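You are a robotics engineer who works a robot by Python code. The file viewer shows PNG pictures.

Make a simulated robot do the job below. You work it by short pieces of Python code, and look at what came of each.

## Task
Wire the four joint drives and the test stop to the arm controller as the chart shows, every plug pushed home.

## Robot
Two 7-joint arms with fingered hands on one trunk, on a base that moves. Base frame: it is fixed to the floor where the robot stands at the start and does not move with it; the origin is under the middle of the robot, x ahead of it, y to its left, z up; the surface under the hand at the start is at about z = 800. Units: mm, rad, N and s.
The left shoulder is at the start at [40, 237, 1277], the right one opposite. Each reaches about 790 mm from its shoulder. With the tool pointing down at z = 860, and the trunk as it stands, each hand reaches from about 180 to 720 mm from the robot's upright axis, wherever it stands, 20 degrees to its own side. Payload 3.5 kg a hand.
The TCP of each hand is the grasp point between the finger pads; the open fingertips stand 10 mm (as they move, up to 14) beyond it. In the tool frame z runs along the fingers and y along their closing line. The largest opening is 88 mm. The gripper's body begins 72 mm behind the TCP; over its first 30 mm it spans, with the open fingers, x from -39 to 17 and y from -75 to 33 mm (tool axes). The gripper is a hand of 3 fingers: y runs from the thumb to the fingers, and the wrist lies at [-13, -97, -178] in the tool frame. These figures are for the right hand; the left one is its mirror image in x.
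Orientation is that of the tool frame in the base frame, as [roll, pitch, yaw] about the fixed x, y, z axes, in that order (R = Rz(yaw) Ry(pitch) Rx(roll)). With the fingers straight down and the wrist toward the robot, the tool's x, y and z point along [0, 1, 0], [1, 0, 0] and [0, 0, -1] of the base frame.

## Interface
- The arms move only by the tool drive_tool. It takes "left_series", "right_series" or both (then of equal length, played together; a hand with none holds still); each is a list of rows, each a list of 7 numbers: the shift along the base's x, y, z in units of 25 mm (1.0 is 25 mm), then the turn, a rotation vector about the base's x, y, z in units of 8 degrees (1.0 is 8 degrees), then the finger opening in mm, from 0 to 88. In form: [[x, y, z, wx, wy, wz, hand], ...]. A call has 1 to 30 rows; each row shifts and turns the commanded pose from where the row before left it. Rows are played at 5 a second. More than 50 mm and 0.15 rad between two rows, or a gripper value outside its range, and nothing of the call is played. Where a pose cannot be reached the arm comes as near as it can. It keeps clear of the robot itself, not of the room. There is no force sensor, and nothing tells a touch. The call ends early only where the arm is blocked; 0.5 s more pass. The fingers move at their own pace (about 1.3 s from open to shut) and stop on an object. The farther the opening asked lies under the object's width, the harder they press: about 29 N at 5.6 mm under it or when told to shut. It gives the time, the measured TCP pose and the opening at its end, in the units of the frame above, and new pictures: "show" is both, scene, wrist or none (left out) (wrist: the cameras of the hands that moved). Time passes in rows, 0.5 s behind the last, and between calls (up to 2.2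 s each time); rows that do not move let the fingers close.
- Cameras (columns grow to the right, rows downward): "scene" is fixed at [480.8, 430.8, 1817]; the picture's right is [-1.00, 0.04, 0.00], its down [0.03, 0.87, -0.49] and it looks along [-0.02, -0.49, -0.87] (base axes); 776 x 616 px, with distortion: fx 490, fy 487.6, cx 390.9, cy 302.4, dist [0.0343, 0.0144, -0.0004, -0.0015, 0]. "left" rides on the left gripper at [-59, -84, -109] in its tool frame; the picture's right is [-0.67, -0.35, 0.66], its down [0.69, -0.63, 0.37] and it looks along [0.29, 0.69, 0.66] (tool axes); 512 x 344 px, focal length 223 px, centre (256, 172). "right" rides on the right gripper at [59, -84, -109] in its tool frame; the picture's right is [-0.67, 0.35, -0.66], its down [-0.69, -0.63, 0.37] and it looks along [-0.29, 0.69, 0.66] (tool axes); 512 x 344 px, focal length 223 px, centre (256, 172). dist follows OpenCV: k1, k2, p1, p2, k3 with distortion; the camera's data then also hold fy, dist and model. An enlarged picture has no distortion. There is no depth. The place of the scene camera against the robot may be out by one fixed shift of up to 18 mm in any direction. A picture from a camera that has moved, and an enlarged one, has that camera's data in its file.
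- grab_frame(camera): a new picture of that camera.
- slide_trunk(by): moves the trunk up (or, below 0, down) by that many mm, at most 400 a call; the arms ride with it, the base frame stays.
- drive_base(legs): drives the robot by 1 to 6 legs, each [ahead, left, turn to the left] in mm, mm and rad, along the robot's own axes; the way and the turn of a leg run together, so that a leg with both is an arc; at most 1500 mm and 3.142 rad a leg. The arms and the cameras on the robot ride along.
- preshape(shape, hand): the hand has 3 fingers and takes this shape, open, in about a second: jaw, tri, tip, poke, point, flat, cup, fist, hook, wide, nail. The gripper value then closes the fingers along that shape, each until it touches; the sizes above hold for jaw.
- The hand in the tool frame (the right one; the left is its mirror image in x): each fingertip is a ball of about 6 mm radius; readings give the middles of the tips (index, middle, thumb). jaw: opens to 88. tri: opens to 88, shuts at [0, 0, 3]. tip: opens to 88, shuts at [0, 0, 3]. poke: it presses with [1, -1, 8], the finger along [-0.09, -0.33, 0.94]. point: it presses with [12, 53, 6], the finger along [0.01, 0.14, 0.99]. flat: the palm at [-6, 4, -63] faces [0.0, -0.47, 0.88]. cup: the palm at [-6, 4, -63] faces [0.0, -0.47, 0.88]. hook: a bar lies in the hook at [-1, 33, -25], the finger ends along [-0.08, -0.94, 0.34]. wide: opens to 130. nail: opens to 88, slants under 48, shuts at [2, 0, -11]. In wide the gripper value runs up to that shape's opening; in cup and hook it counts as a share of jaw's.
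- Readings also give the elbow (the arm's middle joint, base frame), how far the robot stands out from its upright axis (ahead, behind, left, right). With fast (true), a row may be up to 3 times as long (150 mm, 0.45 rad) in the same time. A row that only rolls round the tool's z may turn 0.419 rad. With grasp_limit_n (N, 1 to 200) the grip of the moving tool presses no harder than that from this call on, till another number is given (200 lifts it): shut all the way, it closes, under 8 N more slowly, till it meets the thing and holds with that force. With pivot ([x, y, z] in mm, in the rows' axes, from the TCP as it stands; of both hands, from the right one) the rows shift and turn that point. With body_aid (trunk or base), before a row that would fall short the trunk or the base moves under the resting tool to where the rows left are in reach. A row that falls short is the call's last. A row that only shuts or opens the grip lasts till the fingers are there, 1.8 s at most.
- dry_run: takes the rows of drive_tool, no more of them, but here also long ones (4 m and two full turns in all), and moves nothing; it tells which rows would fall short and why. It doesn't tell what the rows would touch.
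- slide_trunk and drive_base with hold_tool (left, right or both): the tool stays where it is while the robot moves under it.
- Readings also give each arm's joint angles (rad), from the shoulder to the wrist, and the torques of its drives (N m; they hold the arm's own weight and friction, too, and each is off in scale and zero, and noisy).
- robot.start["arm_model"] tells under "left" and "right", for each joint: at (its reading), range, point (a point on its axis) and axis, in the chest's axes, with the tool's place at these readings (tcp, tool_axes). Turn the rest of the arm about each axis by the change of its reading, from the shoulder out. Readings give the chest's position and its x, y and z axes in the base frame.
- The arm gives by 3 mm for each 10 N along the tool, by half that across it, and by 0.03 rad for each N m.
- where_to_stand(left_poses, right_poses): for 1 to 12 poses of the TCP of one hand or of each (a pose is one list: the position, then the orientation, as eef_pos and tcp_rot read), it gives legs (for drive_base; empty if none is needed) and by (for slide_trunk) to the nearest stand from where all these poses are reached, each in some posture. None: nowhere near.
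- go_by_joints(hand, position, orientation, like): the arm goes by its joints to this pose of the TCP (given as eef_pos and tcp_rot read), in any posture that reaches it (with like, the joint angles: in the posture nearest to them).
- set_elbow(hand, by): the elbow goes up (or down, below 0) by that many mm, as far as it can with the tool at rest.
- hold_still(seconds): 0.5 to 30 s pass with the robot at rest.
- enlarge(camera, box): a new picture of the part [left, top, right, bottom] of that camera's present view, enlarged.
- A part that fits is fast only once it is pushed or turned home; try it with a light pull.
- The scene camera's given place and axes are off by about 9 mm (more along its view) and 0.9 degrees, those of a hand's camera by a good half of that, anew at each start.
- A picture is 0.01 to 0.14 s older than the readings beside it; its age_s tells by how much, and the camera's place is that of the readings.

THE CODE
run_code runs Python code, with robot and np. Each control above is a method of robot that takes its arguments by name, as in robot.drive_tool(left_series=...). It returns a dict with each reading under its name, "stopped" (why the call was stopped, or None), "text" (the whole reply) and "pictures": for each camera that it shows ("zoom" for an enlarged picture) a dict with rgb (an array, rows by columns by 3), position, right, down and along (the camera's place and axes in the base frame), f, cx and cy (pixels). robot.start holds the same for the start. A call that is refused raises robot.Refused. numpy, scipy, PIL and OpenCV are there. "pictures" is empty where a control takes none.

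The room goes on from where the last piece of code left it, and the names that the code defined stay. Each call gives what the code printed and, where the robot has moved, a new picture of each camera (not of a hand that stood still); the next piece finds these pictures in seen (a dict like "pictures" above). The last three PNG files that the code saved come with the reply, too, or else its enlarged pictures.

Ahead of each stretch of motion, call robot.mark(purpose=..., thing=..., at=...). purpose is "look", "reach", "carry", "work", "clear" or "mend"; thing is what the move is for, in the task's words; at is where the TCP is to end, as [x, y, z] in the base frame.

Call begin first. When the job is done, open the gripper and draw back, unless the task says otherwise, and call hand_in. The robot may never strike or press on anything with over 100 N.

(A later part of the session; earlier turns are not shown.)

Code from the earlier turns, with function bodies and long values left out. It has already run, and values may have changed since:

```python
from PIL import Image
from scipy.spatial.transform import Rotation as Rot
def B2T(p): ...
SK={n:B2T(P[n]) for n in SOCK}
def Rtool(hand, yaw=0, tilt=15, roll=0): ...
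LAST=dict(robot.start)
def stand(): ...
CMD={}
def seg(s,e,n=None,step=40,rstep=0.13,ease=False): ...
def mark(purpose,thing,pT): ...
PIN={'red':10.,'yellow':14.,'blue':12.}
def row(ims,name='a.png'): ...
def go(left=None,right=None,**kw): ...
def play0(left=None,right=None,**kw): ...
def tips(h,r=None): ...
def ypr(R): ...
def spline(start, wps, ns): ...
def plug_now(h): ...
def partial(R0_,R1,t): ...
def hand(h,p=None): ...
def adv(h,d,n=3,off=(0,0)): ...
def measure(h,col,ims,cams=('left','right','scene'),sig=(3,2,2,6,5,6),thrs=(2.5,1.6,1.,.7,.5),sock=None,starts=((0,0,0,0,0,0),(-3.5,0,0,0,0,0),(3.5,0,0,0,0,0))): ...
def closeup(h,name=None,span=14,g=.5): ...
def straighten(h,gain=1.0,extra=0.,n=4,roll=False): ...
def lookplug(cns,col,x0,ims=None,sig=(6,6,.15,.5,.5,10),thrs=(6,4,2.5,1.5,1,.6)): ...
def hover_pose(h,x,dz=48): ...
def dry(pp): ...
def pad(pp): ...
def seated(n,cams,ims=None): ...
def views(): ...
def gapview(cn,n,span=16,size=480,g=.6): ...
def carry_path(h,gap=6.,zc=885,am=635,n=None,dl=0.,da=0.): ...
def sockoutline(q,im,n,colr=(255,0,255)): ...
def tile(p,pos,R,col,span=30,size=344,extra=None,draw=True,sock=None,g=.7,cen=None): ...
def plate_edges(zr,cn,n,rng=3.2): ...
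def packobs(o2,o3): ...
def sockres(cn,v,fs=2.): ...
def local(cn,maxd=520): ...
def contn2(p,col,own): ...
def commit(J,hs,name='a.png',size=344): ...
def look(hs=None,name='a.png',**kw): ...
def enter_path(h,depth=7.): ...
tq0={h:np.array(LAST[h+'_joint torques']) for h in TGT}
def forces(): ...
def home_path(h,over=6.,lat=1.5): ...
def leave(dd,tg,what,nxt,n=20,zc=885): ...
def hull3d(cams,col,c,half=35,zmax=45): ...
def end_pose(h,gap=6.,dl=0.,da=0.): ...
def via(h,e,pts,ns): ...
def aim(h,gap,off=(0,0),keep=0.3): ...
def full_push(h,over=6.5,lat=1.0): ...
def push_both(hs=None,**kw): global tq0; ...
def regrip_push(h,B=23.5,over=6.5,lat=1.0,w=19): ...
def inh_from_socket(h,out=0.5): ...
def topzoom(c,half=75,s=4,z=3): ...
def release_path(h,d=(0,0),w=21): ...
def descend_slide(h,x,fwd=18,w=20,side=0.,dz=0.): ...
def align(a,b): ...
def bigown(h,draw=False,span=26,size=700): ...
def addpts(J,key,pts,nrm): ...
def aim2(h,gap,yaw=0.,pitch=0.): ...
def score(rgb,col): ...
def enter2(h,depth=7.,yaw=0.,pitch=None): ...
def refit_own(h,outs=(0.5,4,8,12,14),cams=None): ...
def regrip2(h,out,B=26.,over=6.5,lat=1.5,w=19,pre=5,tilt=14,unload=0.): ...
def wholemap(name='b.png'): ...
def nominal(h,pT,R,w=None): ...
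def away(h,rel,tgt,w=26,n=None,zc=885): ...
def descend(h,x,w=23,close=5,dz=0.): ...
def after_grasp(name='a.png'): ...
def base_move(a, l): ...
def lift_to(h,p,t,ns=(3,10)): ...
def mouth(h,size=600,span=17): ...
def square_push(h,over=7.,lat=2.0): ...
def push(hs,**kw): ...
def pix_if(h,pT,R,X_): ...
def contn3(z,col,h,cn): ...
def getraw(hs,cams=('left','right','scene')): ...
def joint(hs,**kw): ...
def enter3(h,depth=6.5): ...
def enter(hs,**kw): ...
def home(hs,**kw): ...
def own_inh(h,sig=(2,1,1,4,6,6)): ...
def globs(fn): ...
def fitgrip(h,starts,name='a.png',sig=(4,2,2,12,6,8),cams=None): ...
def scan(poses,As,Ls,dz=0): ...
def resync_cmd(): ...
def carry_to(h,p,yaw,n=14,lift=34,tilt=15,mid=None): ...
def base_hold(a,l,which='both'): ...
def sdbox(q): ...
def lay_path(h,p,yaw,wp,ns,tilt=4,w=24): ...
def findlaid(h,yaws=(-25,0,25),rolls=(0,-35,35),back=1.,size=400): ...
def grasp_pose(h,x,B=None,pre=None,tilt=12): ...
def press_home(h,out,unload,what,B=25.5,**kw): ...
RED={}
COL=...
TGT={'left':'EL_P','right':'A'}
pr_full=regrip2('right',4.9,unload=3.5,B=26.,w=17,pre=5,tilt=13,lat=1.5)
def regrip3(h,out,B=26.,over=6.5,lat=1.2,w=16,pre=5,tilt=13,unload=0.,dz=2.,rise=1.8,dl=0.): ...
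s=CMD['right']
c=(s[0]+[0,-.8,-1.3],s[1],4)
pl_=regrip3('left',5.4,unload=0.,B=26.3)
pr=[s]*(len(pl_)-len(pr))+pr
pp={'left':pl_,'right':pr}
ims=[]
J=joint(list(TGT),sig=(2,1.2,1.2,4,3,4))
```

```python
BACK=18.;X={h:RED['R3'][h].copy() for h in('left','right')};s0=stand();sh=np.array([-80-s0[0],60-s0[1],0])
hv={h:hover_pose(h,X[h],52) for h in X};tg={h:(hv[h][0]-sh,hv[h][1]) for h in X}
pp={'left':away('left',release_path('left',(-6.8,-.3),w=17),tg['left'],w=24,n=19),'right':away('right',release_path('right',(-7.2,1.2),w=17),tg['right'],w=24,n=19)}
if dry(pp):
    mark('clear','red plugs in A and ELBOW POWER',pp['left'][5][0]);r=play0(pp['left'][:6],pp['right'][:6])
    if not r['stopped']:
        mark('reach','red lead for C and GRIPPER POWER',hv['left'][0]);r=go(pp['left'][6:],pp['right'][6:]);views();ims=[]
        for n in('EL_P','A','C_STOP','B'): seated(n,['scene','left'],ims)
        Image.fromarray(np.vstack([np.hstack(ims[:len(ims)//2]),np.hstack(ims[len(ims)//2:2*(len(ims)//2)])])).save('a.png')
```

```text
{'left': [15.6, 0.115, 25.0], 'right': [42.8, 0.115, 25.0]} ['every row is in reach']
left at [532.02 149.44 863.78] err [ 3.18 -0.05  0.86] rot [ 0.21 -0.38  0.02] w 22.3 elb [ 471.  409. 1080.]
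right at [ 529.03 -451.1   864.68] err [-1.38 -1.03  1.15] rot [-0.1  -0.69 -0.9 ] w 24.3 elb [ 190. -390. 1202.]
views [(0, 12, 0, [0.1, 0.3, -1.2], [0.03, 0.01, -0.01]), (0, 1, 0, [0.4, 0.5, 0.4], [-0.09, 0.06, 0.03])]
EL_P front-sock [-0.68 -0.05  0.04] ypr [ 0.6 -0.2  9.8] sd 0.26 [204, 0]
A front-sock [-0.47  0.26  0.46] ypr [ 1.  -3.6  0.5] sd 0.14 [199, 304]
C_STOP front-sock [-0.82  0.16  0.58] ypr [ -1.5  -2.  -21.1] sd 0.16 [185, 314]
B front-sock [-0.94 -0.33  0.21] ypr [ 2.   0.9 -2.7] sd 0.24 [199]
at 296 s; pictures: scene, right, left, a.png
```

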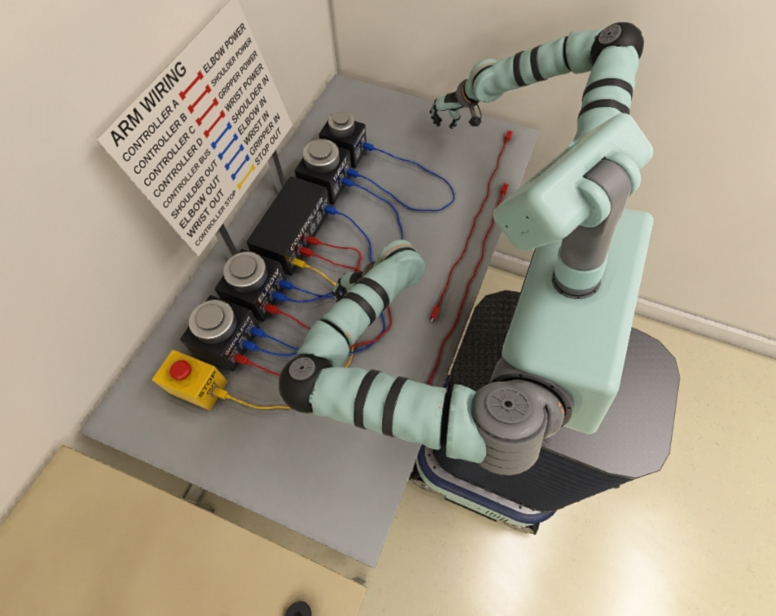

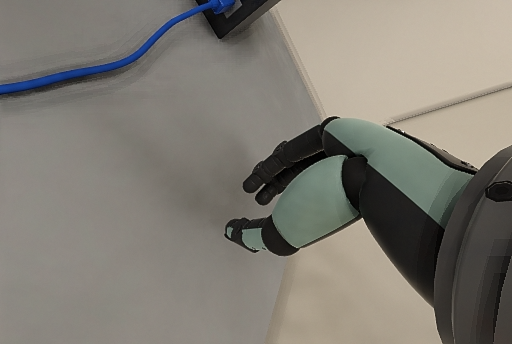

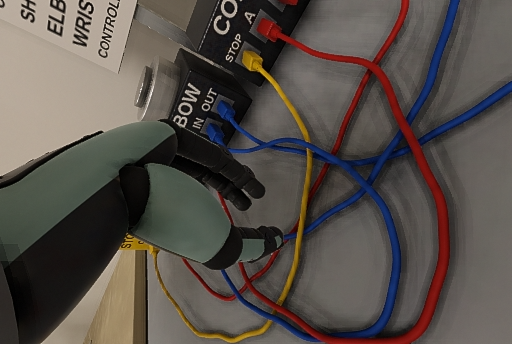

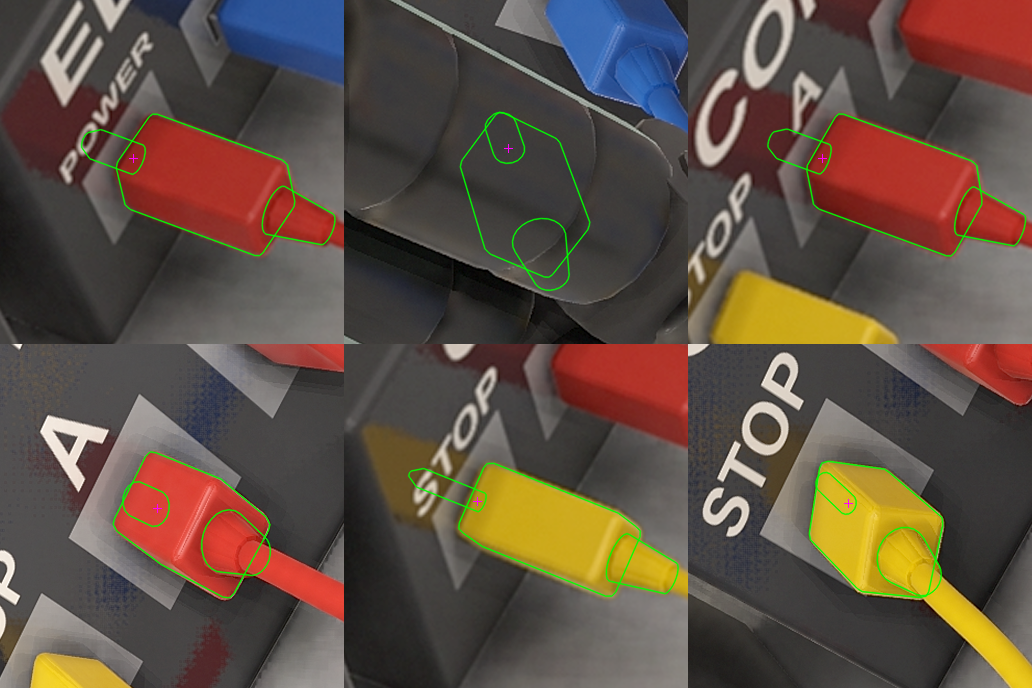

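```python
r=base_move(-80,60);views();resync_cmd();ims=[]
for h in X: X[h]=lookplug([h],'red',X[h],ims);print(h,hand(h)[0],(hand(h)[0]-hover_pose(h,X[h],52)[0]).round(1),B2T(LAST[h+'_elbow']))
row(ims)
```

```text
stand [-81.26  62.43  -0.36] None [array([ 0.6, -2.5,  2.2]), array([-0.2, -2.6,  0.5])]
views [(1, 17, 0, [-0.5, 0.4, -0.0], [-0.06, -0.08, -0.11]), (0, 0, 0, [0.0, 0.0, 0.0], [0.0, 0.0, 0.0])]
['left'] red [363.45  89.35  90.12] z 6.8 n [354]
left [362.08  73.62 865.54] [-1.4  2.3  2. ] [ 307.14  331.23 1079.4 ]
['right'] red [ 363.03 -547.77  -89.84] z 6.6 n [338]
right [ 361.23 -526.73  863.98] [-1.7  3.   0.5] [  21.82 -464.76 1202.  ]
at 298 s; pictures: scene, right, left, a.png
```

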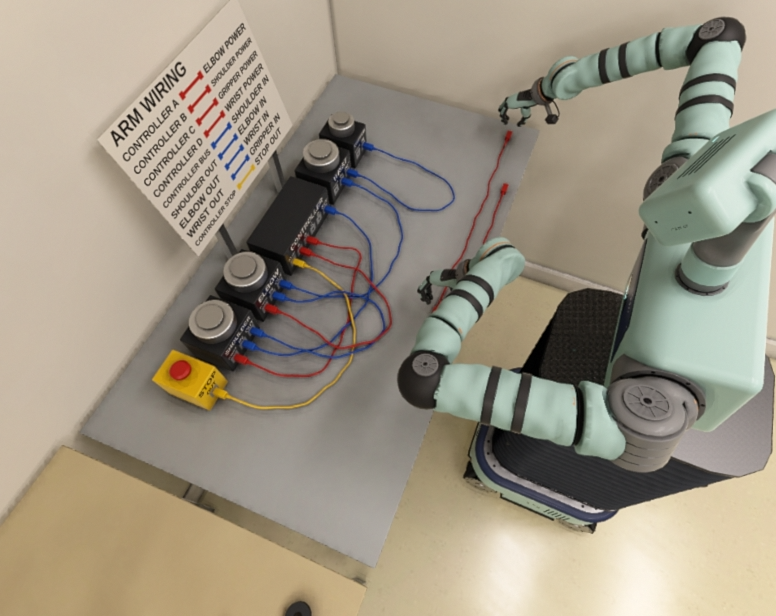

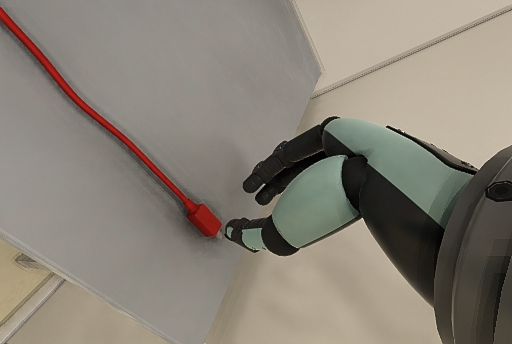

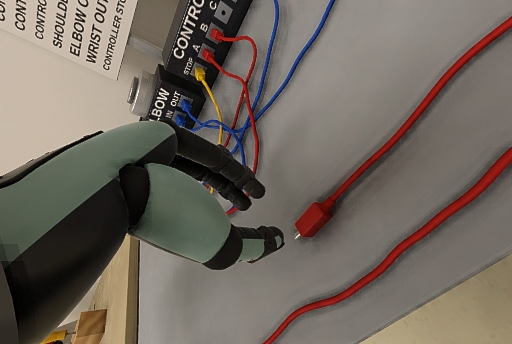

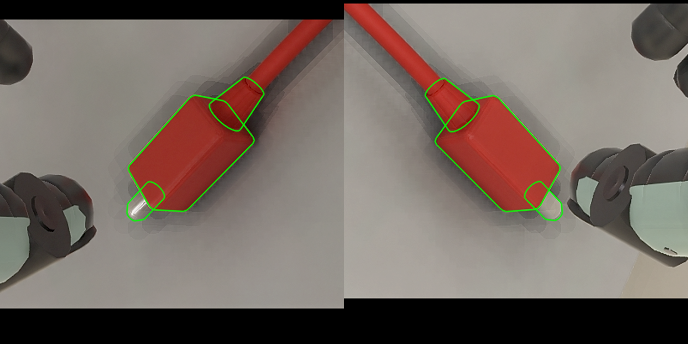

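```python
BACK=17.5;TGT={'left':'C','right':'GR_P'};pp={h:descend(h,X[h],w=24) for h in X}
if dry(pp):
    mark('reach','plugs of the red lead',pp['left'][-1][0]);go(pp['left'],pp['right']);after_grasp()
```

```text
{'left': [16.7, 0.005, 10.0], 'right': [16.1, 0.003, 10.0]} ['every row is in reach']
left at [364.88  73.77 810.55] err [ 3.39  3.61 -0.38] rot [ 0.21 -0.14  0.16] w 10.3 elb [ 298.  332. 1040.]
right at [ 363.74 -528.72  813.03] err [-0.24 -1.76  1.51] rot [ 0.18 -0.89 -1.11] w 8.8 elb [  41. -471. 1169.]
views [(0, 15, 0, [-0.5, 0.2, -0.1], [-0.01, -0.07, -0.1]), (0, 0, 0, [0.0, 0.0, 0.0], [0.0, 0.0, 0.0])]
left tcp-target [ 1.4  2.4 -0.5] [[-3.7, 10.1, 3.7], [8.4, 10.2, 3.0], [0.2, -10.4, 2.3]] tip heights [5.3 8.5 7.5]
  plug [363.4  90.6 808.1] ypr [92.1  0.1  0.1] [246] in tool [15.4 -1.4  6.2] yaw change 1.9
right tcp-target [0.8 1.5 1.5] [[6.7, 8.0, 3.4], [-8.6, 8.6, 2.8], [-0.1, -12.0, 1.6]] tip heights [ 7.  10.7 10.1]
  plug [ 363.3 -547.4  808.2] ypr [-86.7   0.3  -2.4] [212] in tool [-17.3  -0.5   8.6] yaw change 3.1
at 302 s; pictures: scene, right, left, a.png
```

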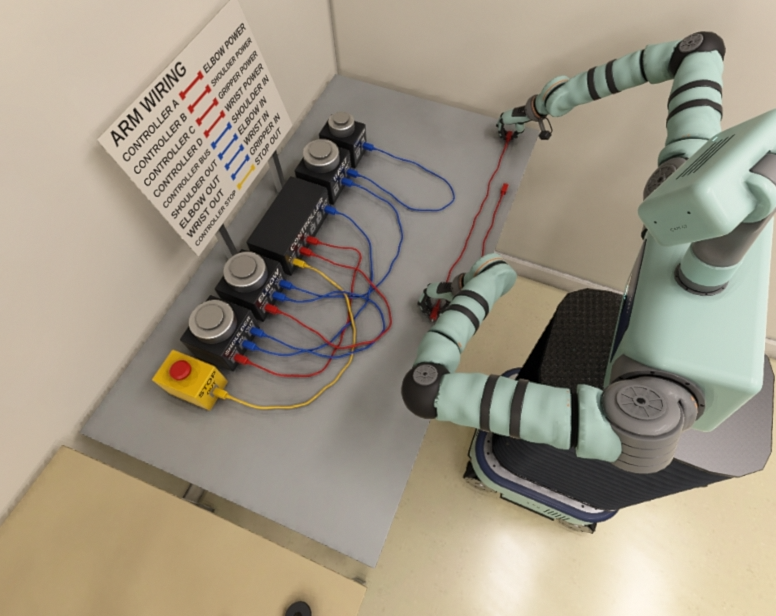

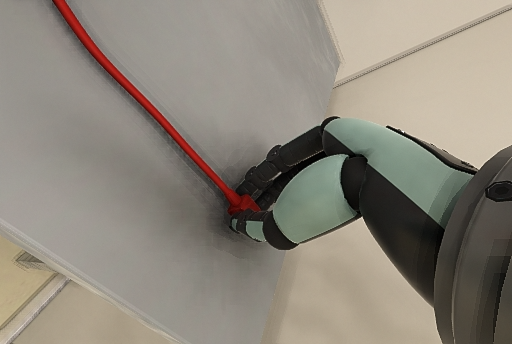

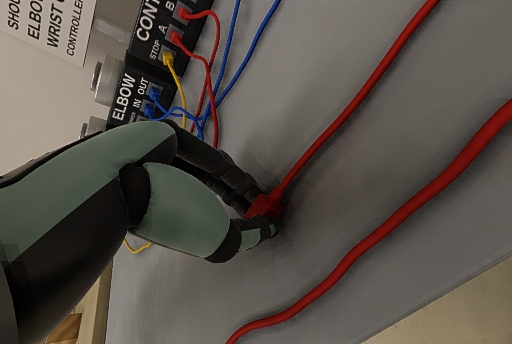

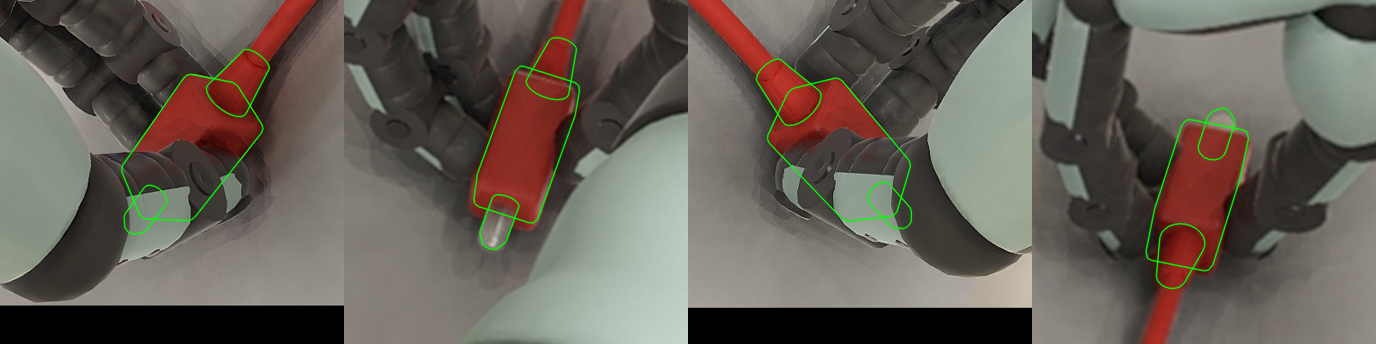

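```python
pp={'left':carry_to('left',[478,98,922],45,n=9,lift=40,tilt=12),'right':carry_to('right',[478,-325,922],-42,n=9,lift=40,tilt=12)}
if dry(pp):
    mark('carry','red lead to C and GRIPPER POWER',SK['C']-[35,0,-3]);r=go(pp['left'],pp['right']);el=B2T(LAST['right_elbow'])[1]
    if not r['stopped'] and el-95>-570:
        r=base_move(88,-33);views();resync_cmd();row([own_inh(h,sig=(2,1,1,4,6,6)) for h in TGT]);wholemap('b.png')
        for h in TGT: print(h,hand(h)[0],ypr(plug_now(h)[1]),LAST[h+'_fingertips'])
```

```text
{'left': [21.8, 0.138, 13.0], 'right': [43.2, 0.147, 13.0]} ['every row is in reach']
left at [478.89  97.07 919.55] err [ 2.89  0.77 -1.85] rot [-0.1  -0.51  0.04] w 9.1 elb [ 280.  413. 1068.]
right at [ 479.24 -320.02  920.64] err [ 0.24  1.68 -1.36] rot [ 0.66 -0.66 -0.65] w 7.6 elb [ 116. -454. 1130.]
stand [ 91.48 -27.39   0.15] None [array([ 0.2, -2.3, -1.3]), array([-3.2, -2.6,  0.2])]
views [(2, 24, 0, [-0.4, 0.2, -0.1], [-0.01, -0.04, -0.03]), (2, 15, 0, [0.7, 0.9, 0.3], [-0.15, 0.08, -0.06])]
left in tool [16.1 -1.2  6.3] turned [ 3.6 -1.4  3.5] [256]
right in tool [-22.5  -5.    9.9] turned [-0.8  0.4 -8.2] [246]
left [648.7    9.33 920.53] [50.68 -3.78  1.22] [[-5.3, 9.8, 3.0], [9.4, 9.2, 2.3], [-0.9, -10.3, 2.2]]
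right [ 652.76 -410.41  922.55] [-46.18  -0.58  -3.43] [[4.5, 7.6, 3.9], [-8.6, 7.9, 3.9], [-0.4, -13.5, 2.9]]
at 308 s; pictures: scene, right, left, a.png, b.png
```

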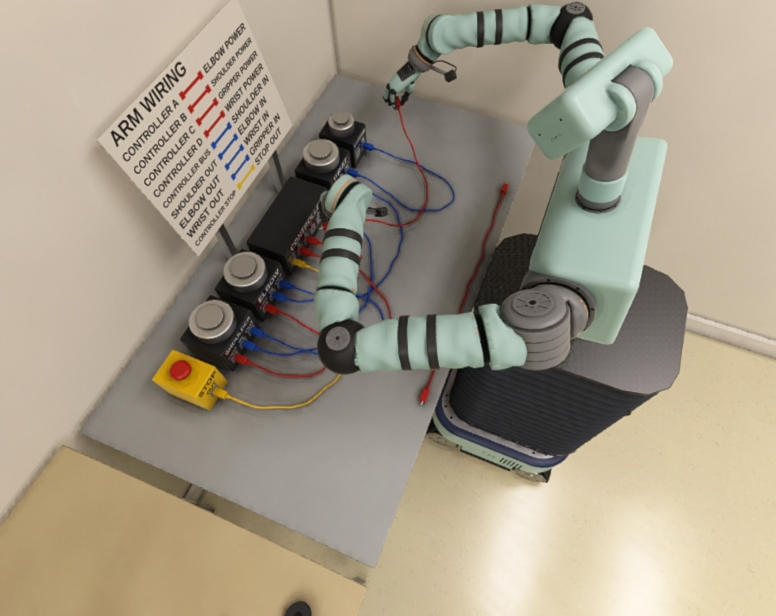

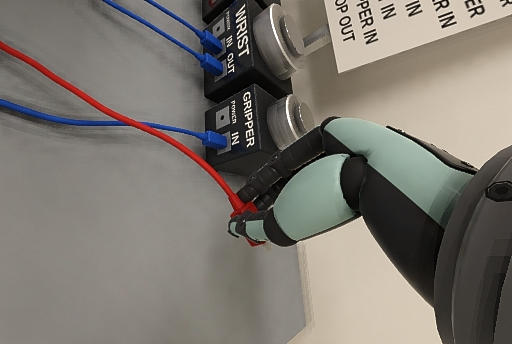

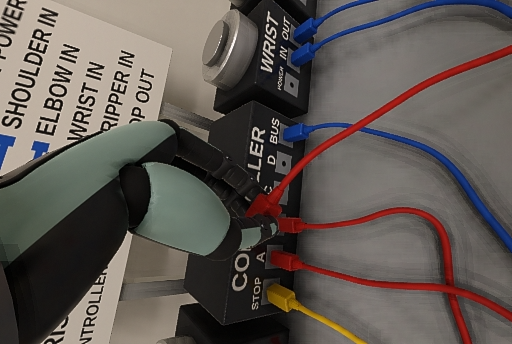

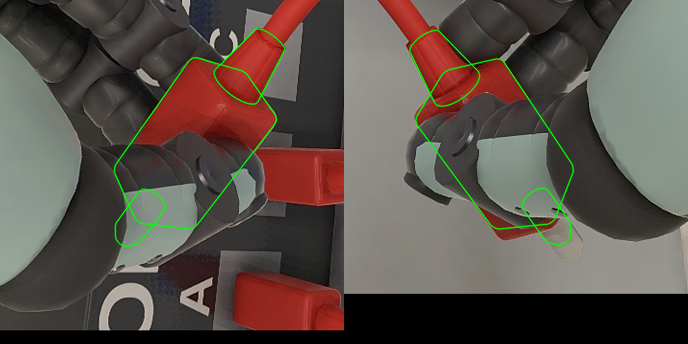

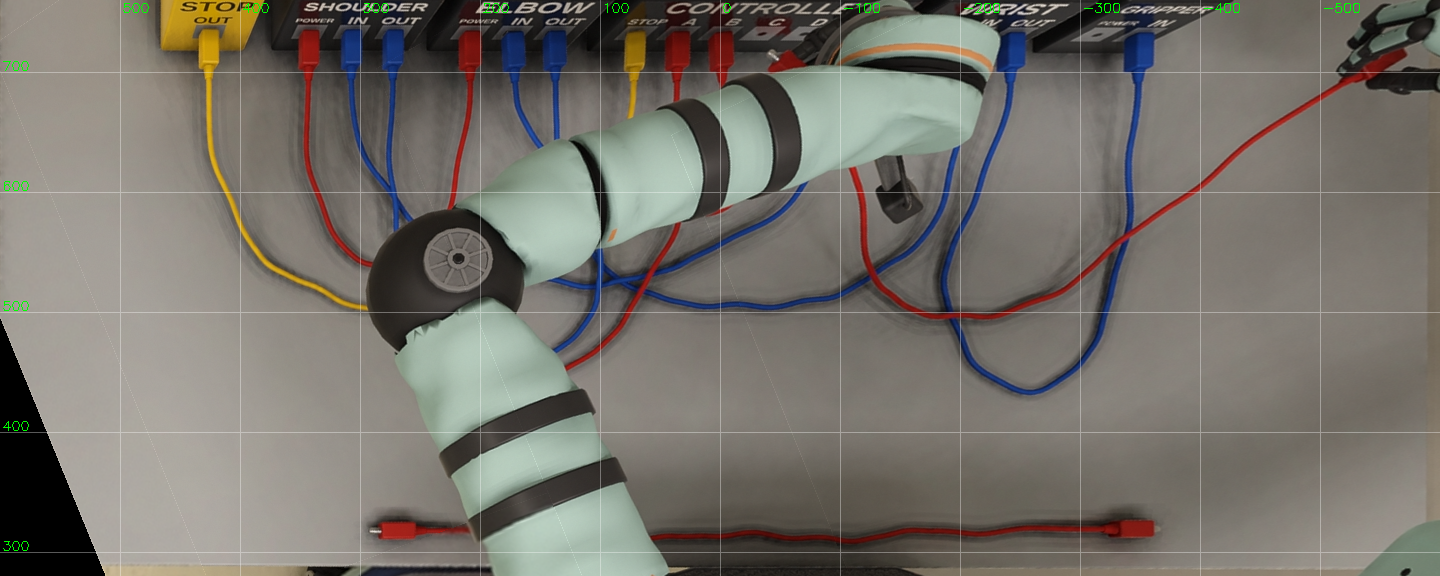

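```python
h='right';pos,R=plug_now(h)
bb=fitgrip(h,[(pos+R@np.array([dx,dy,dz]),R@Rot.from_rotvec(np.radians([0,pi,ya])).as_matrix()) for dx in(0,2) for (dy,dz,pi,ya) in((0,0,0,0),(-2,3,-8,-5),(0,3,-8,0))],sig=(3,2,2,8,8,8))
print(((tips(h)-bb[0])@bb[1]).round(1))
```

```text
[ 665.9 -431.7  920.4] [-55.8 -11.1   0.3] [193, 75]
[ 665.8 -431.8  920.6] [-56.  -11.4  -0.6] [193, 75]
[ 665.8 -431.8  920.6] [-55.9 -11.3  -0.4] [193, 75]
[ 665.9 -431.8  920.4] [-55.8 -11.1   0.3] [193, 75]
[ 665.8 -431.8  920.6] [-56.  -11.4  -0.6] [193, 75]
[ 665.9 -431.8  920.5] [-55.9 -11.3  -0.4] [193, 75]
in tool [-22.9  -7.3   7.2]
[[-30.3   7.6   3.2]
 [-17.7  11.1   3.6]
 [-20.4 -11.7   3.4]]
at 308 s; pictures: a.png
```

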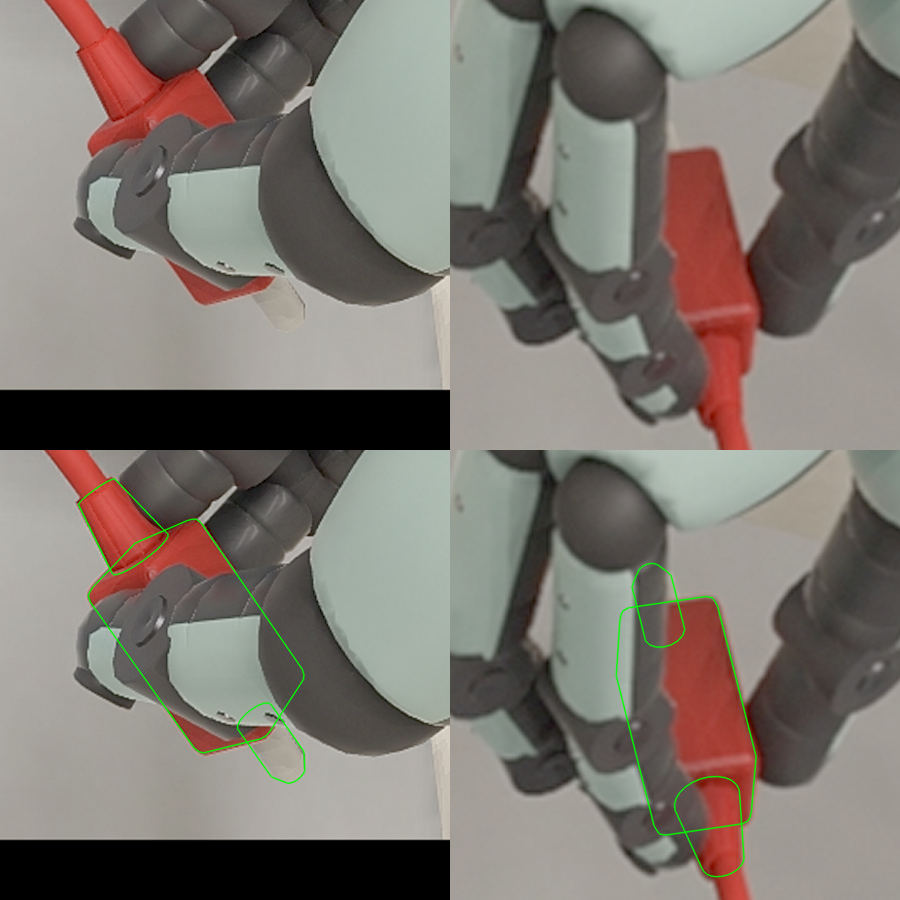

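```python
h='left';s=CMD[h];e=aim2(h,5.5,0.,-2.);print(e[0],ypr(e[1]@Rtool(h,0,0).T))
pl_=spline(s,[(np.array([660,-10,885.]),partial(s[1],e[1],.62),5),(e[0]+[-7,0,15],partial(s[1],e[1],.96),5),e],[6,4,3])
h='right';s=CMD[h];e2=aim2(h,7.,-4.,-5.);print(e2[0],ypr(e2[1]@Rtool(h,0,0).T))
pr=spline(s,[(np.array([655,-312,888.]),partial(s[1],e2[1],.62),5),(e2[0]+[-8,-1,16],partial(s[1],e2[1],.96),5),e2],[6,4,3])
pp={'left':pl_,'right':pr}
def both_look(sig=(1.5,1,1,5,5,5),osig=(2.5,1.2,1.2,5,7,7),hs=None):
    hs=hs or list(TGT);views()
    for h in hs: _=own_inh(h,sig=osig)
    J=joint(hs,sig=sig);commit(J,hs);Image.fromarray(np.vstack([np.hstack(mouth(h)) for h in hs])).save('b.png')
    for h in hs: pos,R=plug_now(h);print(h,'tips in plug frame',((tips(h)-pos)@R).round(1).tolist(),'hand ypr',ypr(hand(h)[1]@Rtool(h,0,0).T).round(1))
if dry(pp):
    mark('carry','red plugs to C and GRIPPER POWER',e[0]);go(pl_,pr);both_look()
```

```text
[683.54 -17.42 838.41] [ -5.42 -10.03   0.05]
[ 676.64 -280.43  839.93] [11.35 -6.32  0.73]
{'left': [10.0, 0.1, 13.0], 'right': [20.6, 0.102, 13.0]} ['every row is in reach']
left at [687.03 -15.1  836.24] err [ 3.49  2.31 -2.17] rot [ 0.09 -0.26  0.25] w 7.5 elb [ 451.  267. 1018.]
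right at [ 674.35 -282.38  838.59] err [-2.28 -1.95 -1.35] rot [ 0.69 -0.19 -1.  ] w 2.9 elb [ 408. -448. 1040.]
views [(0, 9, 0, [-0.6, -0.4, -0.8], [0.06, -0.02, 0.07]), (1, 9, 0, [1.3, 0.8, 0.0], [-0.06, 0.04, -0.07])]
left in tool [16.4 -1.4  6.7] turned [ 1.1  0.1 -0.5] [259]
right in tool [-22.4  -8.7   5.4] turned [-0.5 -0.9 -0.4] [248]
left C front [-13.9   0.8  -2.3] tip [-3.9  0.8 -1.9] ypr [-0.1 -2.3  3.2] sd [0.3  0.38 0.39] [274, 92, 60] in tool [16.4 -1.3  6.8] view [-0.5 -0.4 -0.9] [ 0.09 -0.04  0.07]
right GR_P front [-16.4   1.5  -0.7] tip [-6.5  0.6  0.5] ypr [-4.9 -6.9  0.3] sd [0.16 0.21 0.23] [268, 126, 5] in tool [-22.7  -8.4   5.9] view [1.2 1.5 0.7] [ 0.05  0.06 -0.1 ]
left tips in plug frame [[-22.7, -8.2, 0.4], [-9.3, -10.1, 3.9], [-16.9, 10.6, 1.5]] hand ypr [ -5.3 -10.3   0.1]
right tips in plug frame [[-30.4, 8.2, 2.8], [-17.8, 11.9, 2.9], [-20.1, -10.9, 2.7]] hand ypr [10.3 -6.7  1.4]
at 311 s; pictures: scene, right, left, a.png, b.png
```

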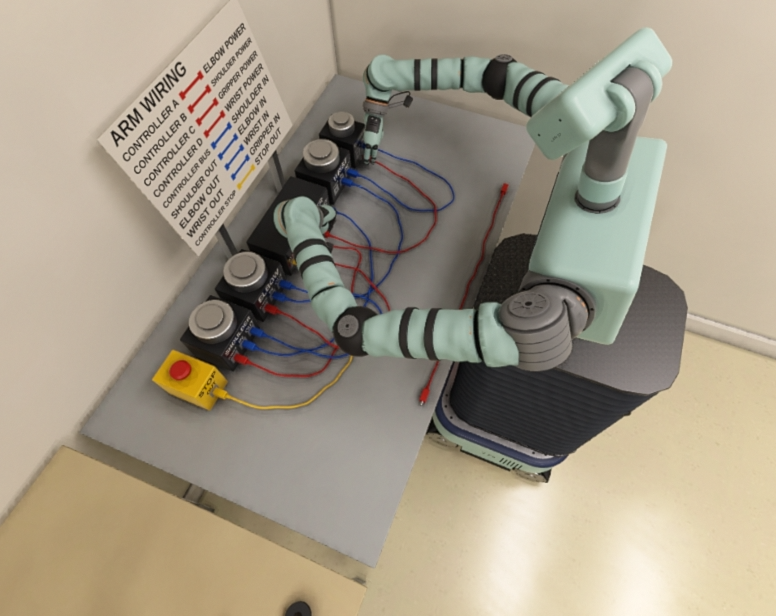

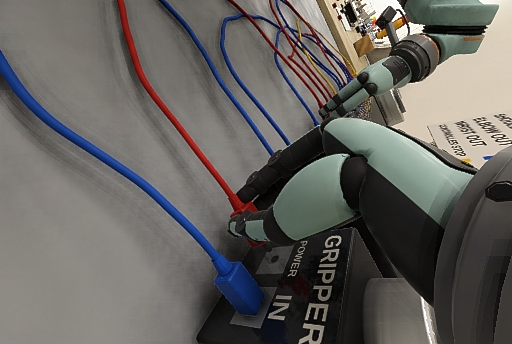

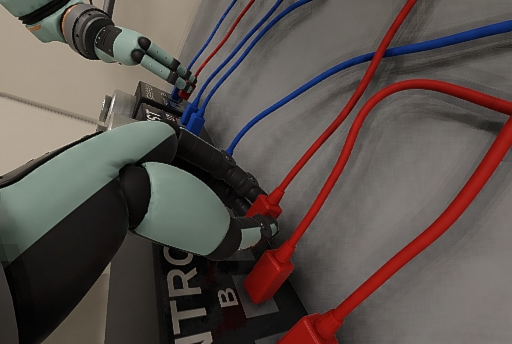

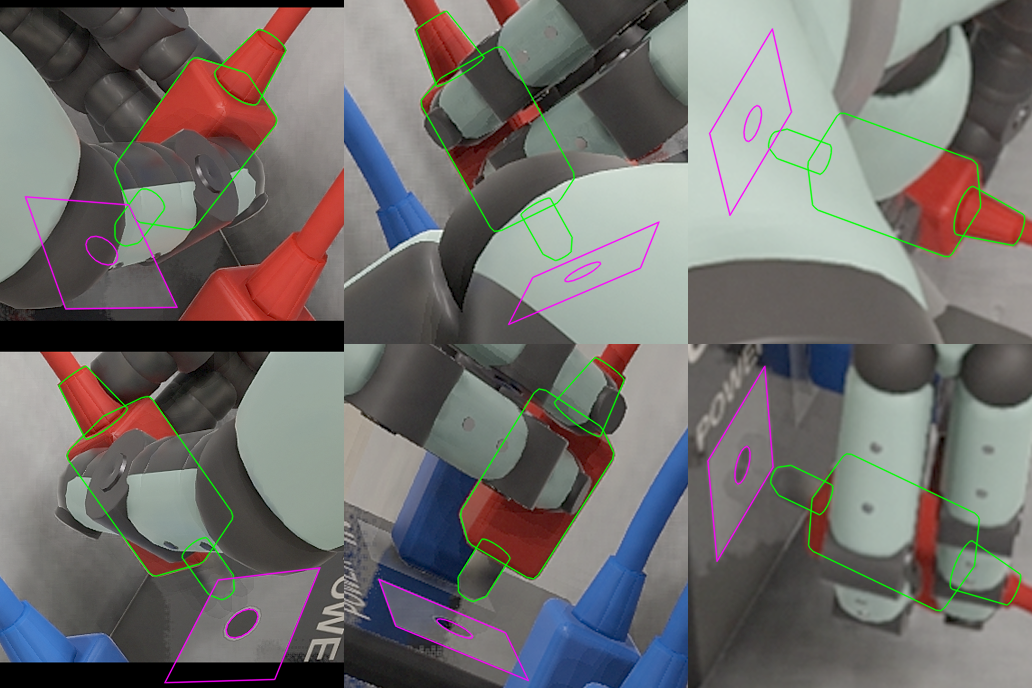

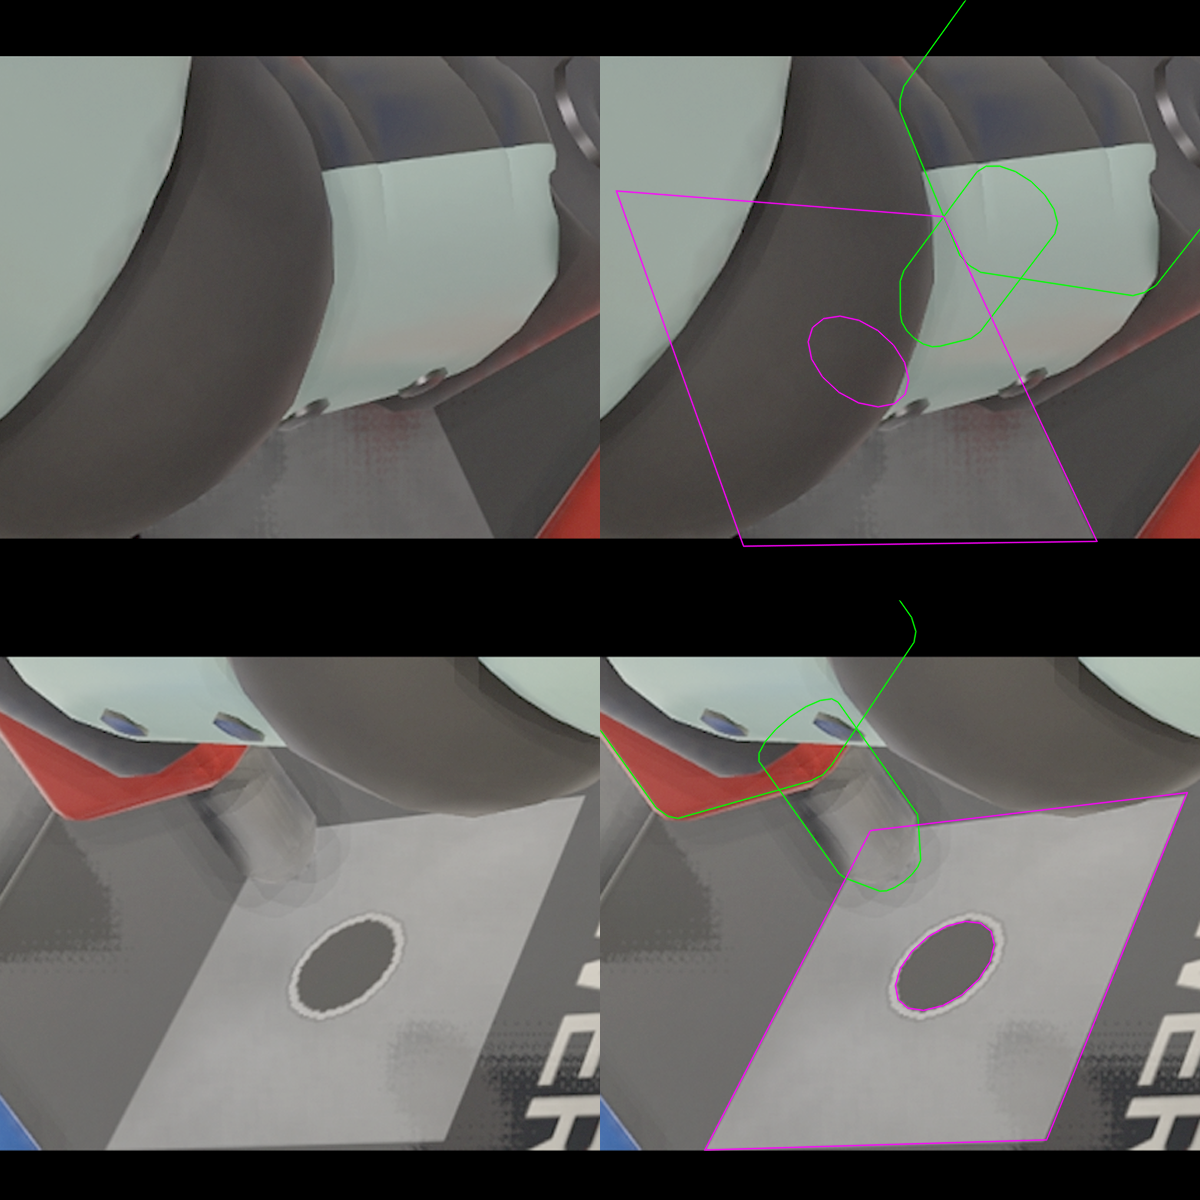

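```python
def enter_red(h,depth=8.5,n=4):
    pos,R=plug_now(h);t=SK[TGT[h]]-(pos+R[:,0]*PIN[COL]);s=CMD[h];y,p,_=ypr(R)
    a=(s[0]+[max(0,t[0]-2),t[1],t[2]],s[1],s[2]);b=(np.array([s[0][0]+t[0]+2.5,a[0][1],a[0][2]]),s[1],s[2])
    c=(np.array([s[0][0]+t[0]+depth,a[0][1]+np.clip(y*.3,-2,2),a[0][2]+np.clip(-p*.3,-2,2.2)]),s[1],s[2])
    return [a,a]+seg(a,b,n=2)+seg(b,c,n=3)
tq0.update({h:np.array(LAST[h+'_joint torques']) for h in TGT});pp={h:enter_red(h) for h in TGT}
mark('work','red plugs into C and GRIPPER POWER',pp['left'][-1][0]);go(pp['left'],pp['right']);both_look(osig=(4,1,1,4,5,5));forces()
```

```text
left at [695.6  -17.02 840.64] err [-0.4   1.19 -0.4 ] rot [ 0.13 -0.22  0.18] w 7.8 elb [ 455.  253. 1021.]
right at [ 688.45 -284.67  840.75] err [-3.21 -2.15 -0.73] rot [ 0.66  0.01 -0.8 ] w 3.4 elb [ 415. -437. 1045.]
views [(0, 9, 0, [-0.9, 0.6, -0.8], [-0.04, -0.09, 0.0]), (0, 7, 0, [0.7, -0.1, -0.1], [0.0, 0.05, -0.02])]
left in tool [13.6 -1.8  7. ] turned [-0.2  3.5  1.9] [267]
right in tool [-20.6  -7.5   6.6] turned [ 2.5  2.5 -0.3] [269]
left C front [-6.3 -0.4  0.7] tip [ 3.7 -0.   0.6] ypr [2.1 1.  3.1] sd [0.3  0.41 0.44] [287, 100, 70] in tool [13.8 -1.5  7.4] view [-0.9  0.9 -0.5] [ 0.02 -0.12  0.  ]
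right GR_P front [-5.4  0.7 -0.4] tip [ 4.6 -0.2  0.3] ypr [-4.9 -3.5 -1.7] sd [0.18 0.23 0.24] [283, 136, 9] in tool [-21.1  -6.8   7.7] view [0.5 0.4 0.3] [ 0.14  0.13 -0.03]
left tips in plug frame [[-21.2, -9.4, -0.2], [-7.5, -10.3, 4.5], [-15.8, 10.2, 1.4]] hand ypr [ -5.2 -10.3   0.1]
right tips in plug frame [[-30.1, 5.8, 2.9], [-16.4, 11.7, 3.3], [-19.1, -12.4, 3.1]] hand ypr [10.5 -6.5  1.5]
left F [ 5.6 -0.  -0.2] [[-5.8, 10.5, 4.2], [8.6, 9.8, 2.3], [-2.4, -9.6, 2.2]]
right F [10.1 -1.7  0.1] [[6.2, 7.0, 4.1], [-8.6, 9.1, 4.7], [0.4, -13.4, 2.8]]
at 313 s; pictures: scene, right, left, a.png, b.png
```

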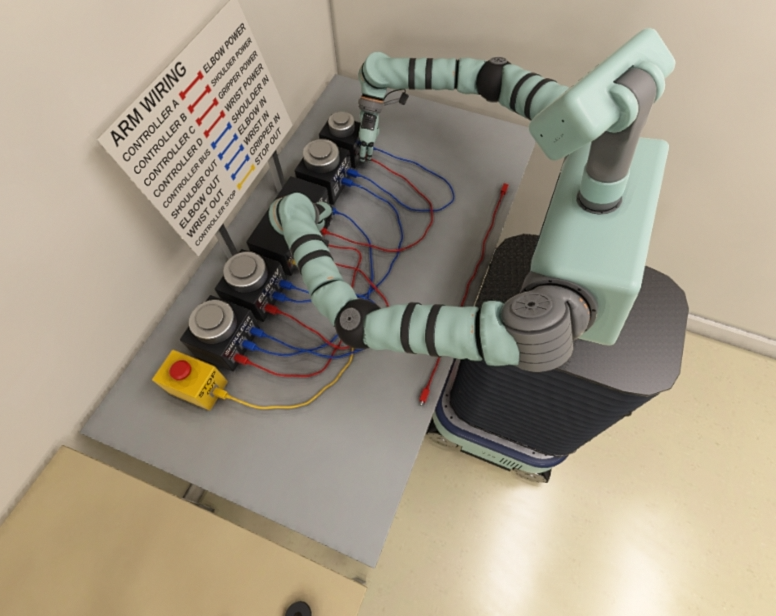

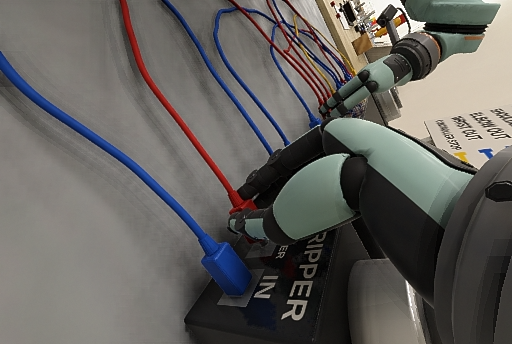

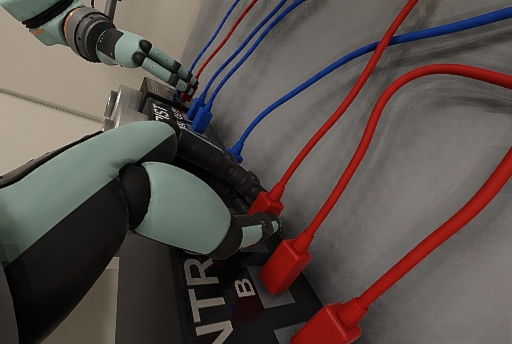

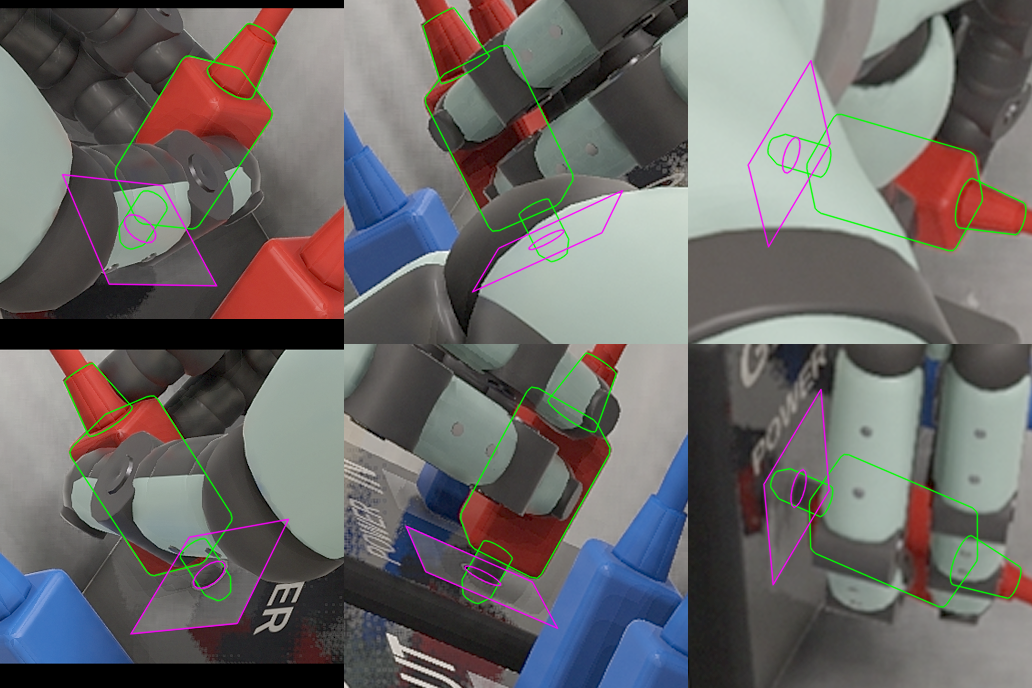

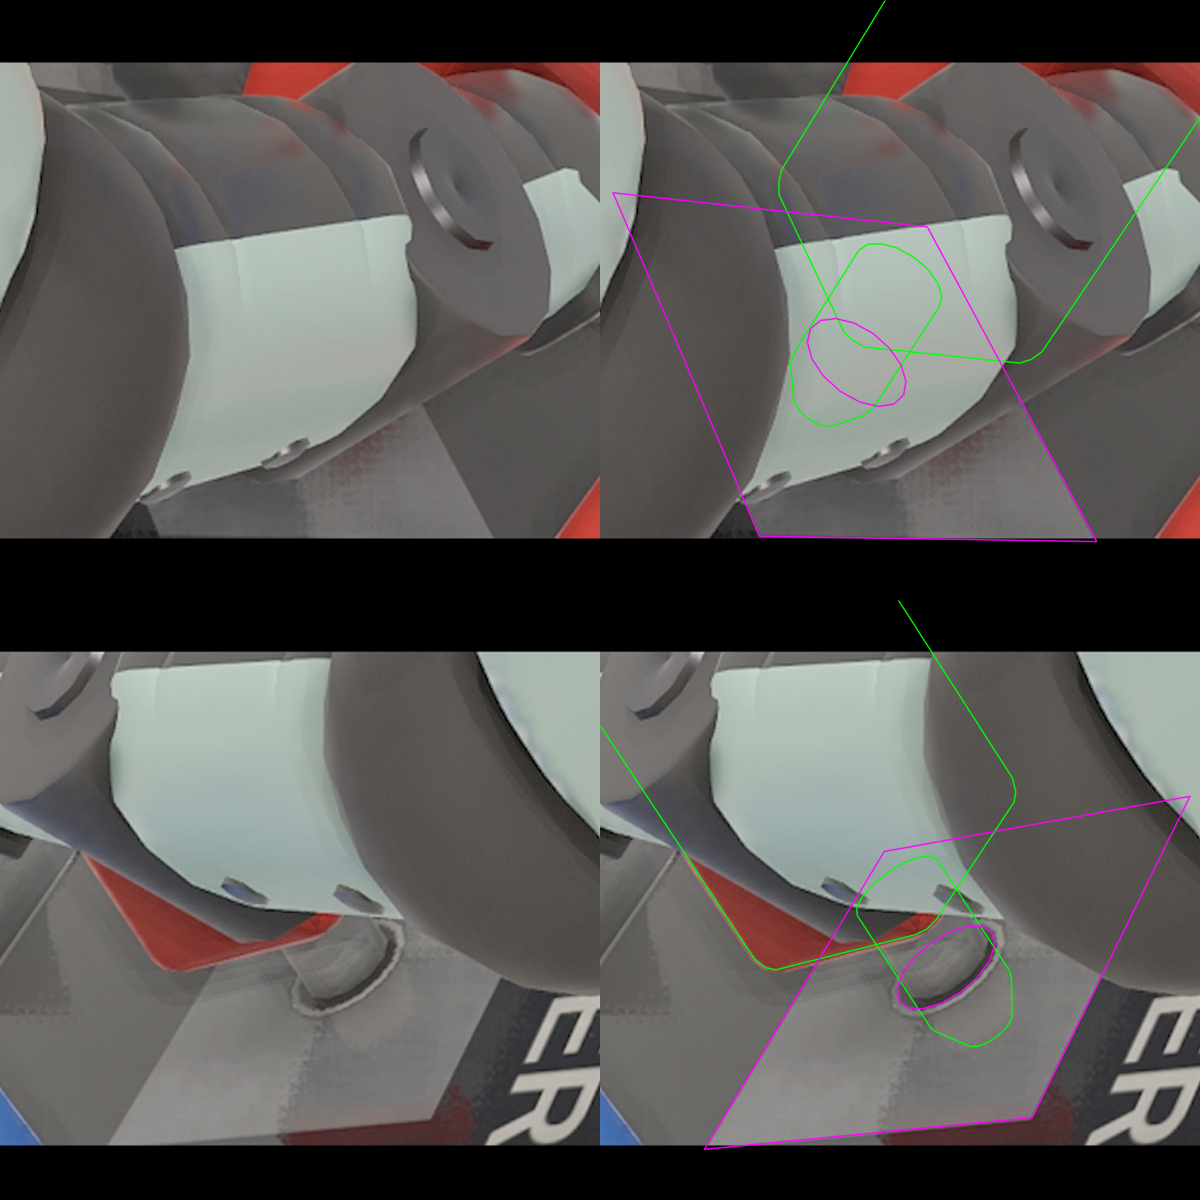

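```python
s=CMD['right'];pr=seg(s,(s[0]+[10,-1.8,1.4],s[1],s[2]),n=4);s=CMD['left'];pl_=seg(s,(s[0]+[3,.3,-.3],s[1],s[2]),n=2);pl_+=[pl_[-1]]*2
mark('work','red plug pressed home in GRIPPER POWER',pr[-1][0]);go(pl_,pr);views();refit_own('right',(0.5,3,5));_=own_inh('left',sig=(3,1,1,4,5,5))
J=joint(list(TGT),sig=(2,1.2,1.2,4,3,4));commit(J,list(TGT));forces()
for h in TGT: pos,R=plug_now(h);print(h,'tips in plug frame',((tips(h)-pos)@R).round(1).tolist())
```

```text
left at [700.04 -16.43 840.1 ] err [ 1.04  1.49 -0.64] rot [-0.16 -0.07 -0.07] w 7.2 elb [ 459.  251. 1020.]
right at [ 701.71 -286.22  843.41] err [ 0.05 -1.9   0.54] rot [ 0.65 -0.11 -0.97] w 3.1 elb [ 425. -423. 1048.]
views [(0, 9, 0, [0.1, 0.1, -0.5], [-0.03, -0.05, -0.05]), (0, 5, 0, [0.4, 0.9, 0.0], [-0.09, 0.04, -0.03])]
right [-5.86 -0.74  0.71] [ 6.34  0.   -2.  ] [274]
left in tool [12.8 -1.   6.4] turned [-1.1 -1.8 -2.4] [273]
left C front [-3.8 -0.3  0.2] tip [ 6.2 -0.1  0.6] ypr [ 1.1 -2.4  2.7] sd [0.28 0.41 0.44] [292, 118, 74] in tool [13.2 -1.   6.6] view [-0.1 -0.  -0.4] [-0.07  0.   -0.04]
right GR_P front [-4.9 -0.  -0.3] tip [5.1 0.7 0.2] ypr [ 3.9 -2.9 -2.9] sd [0.16 0.26 0.24] [328, 156, 82] in tool [-7.5 -3.1  7.7] view [0.2 1.7 1.1] [ 0.02  0.09 -0.04]
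left F [ 6.5  0.1 -0.2] [[-4.7, 9.7, 3.7], [8.6, 9.8, 2.3], [-2.4, -9.6, 2.2]]
right F [ 2.  -0.2 -0.1] [[5.5, 9.9, 5.1], [-8.3, 7.3, 3.5], [1.1, -13.7, 3.4]]
left tips in plug frame [[-19.2, -8.5, 0.9], [-6.3, -9.9, 4.2], [-14.9, 10.5, 1.7]]
right tips in plug frame [[-14.5, 11.2, 2.7], [-0.6, 10.0, 5.0], [-7.5, -11.8, 2.8]]
at 315 s; pictures: scene, right, left, a.png
```

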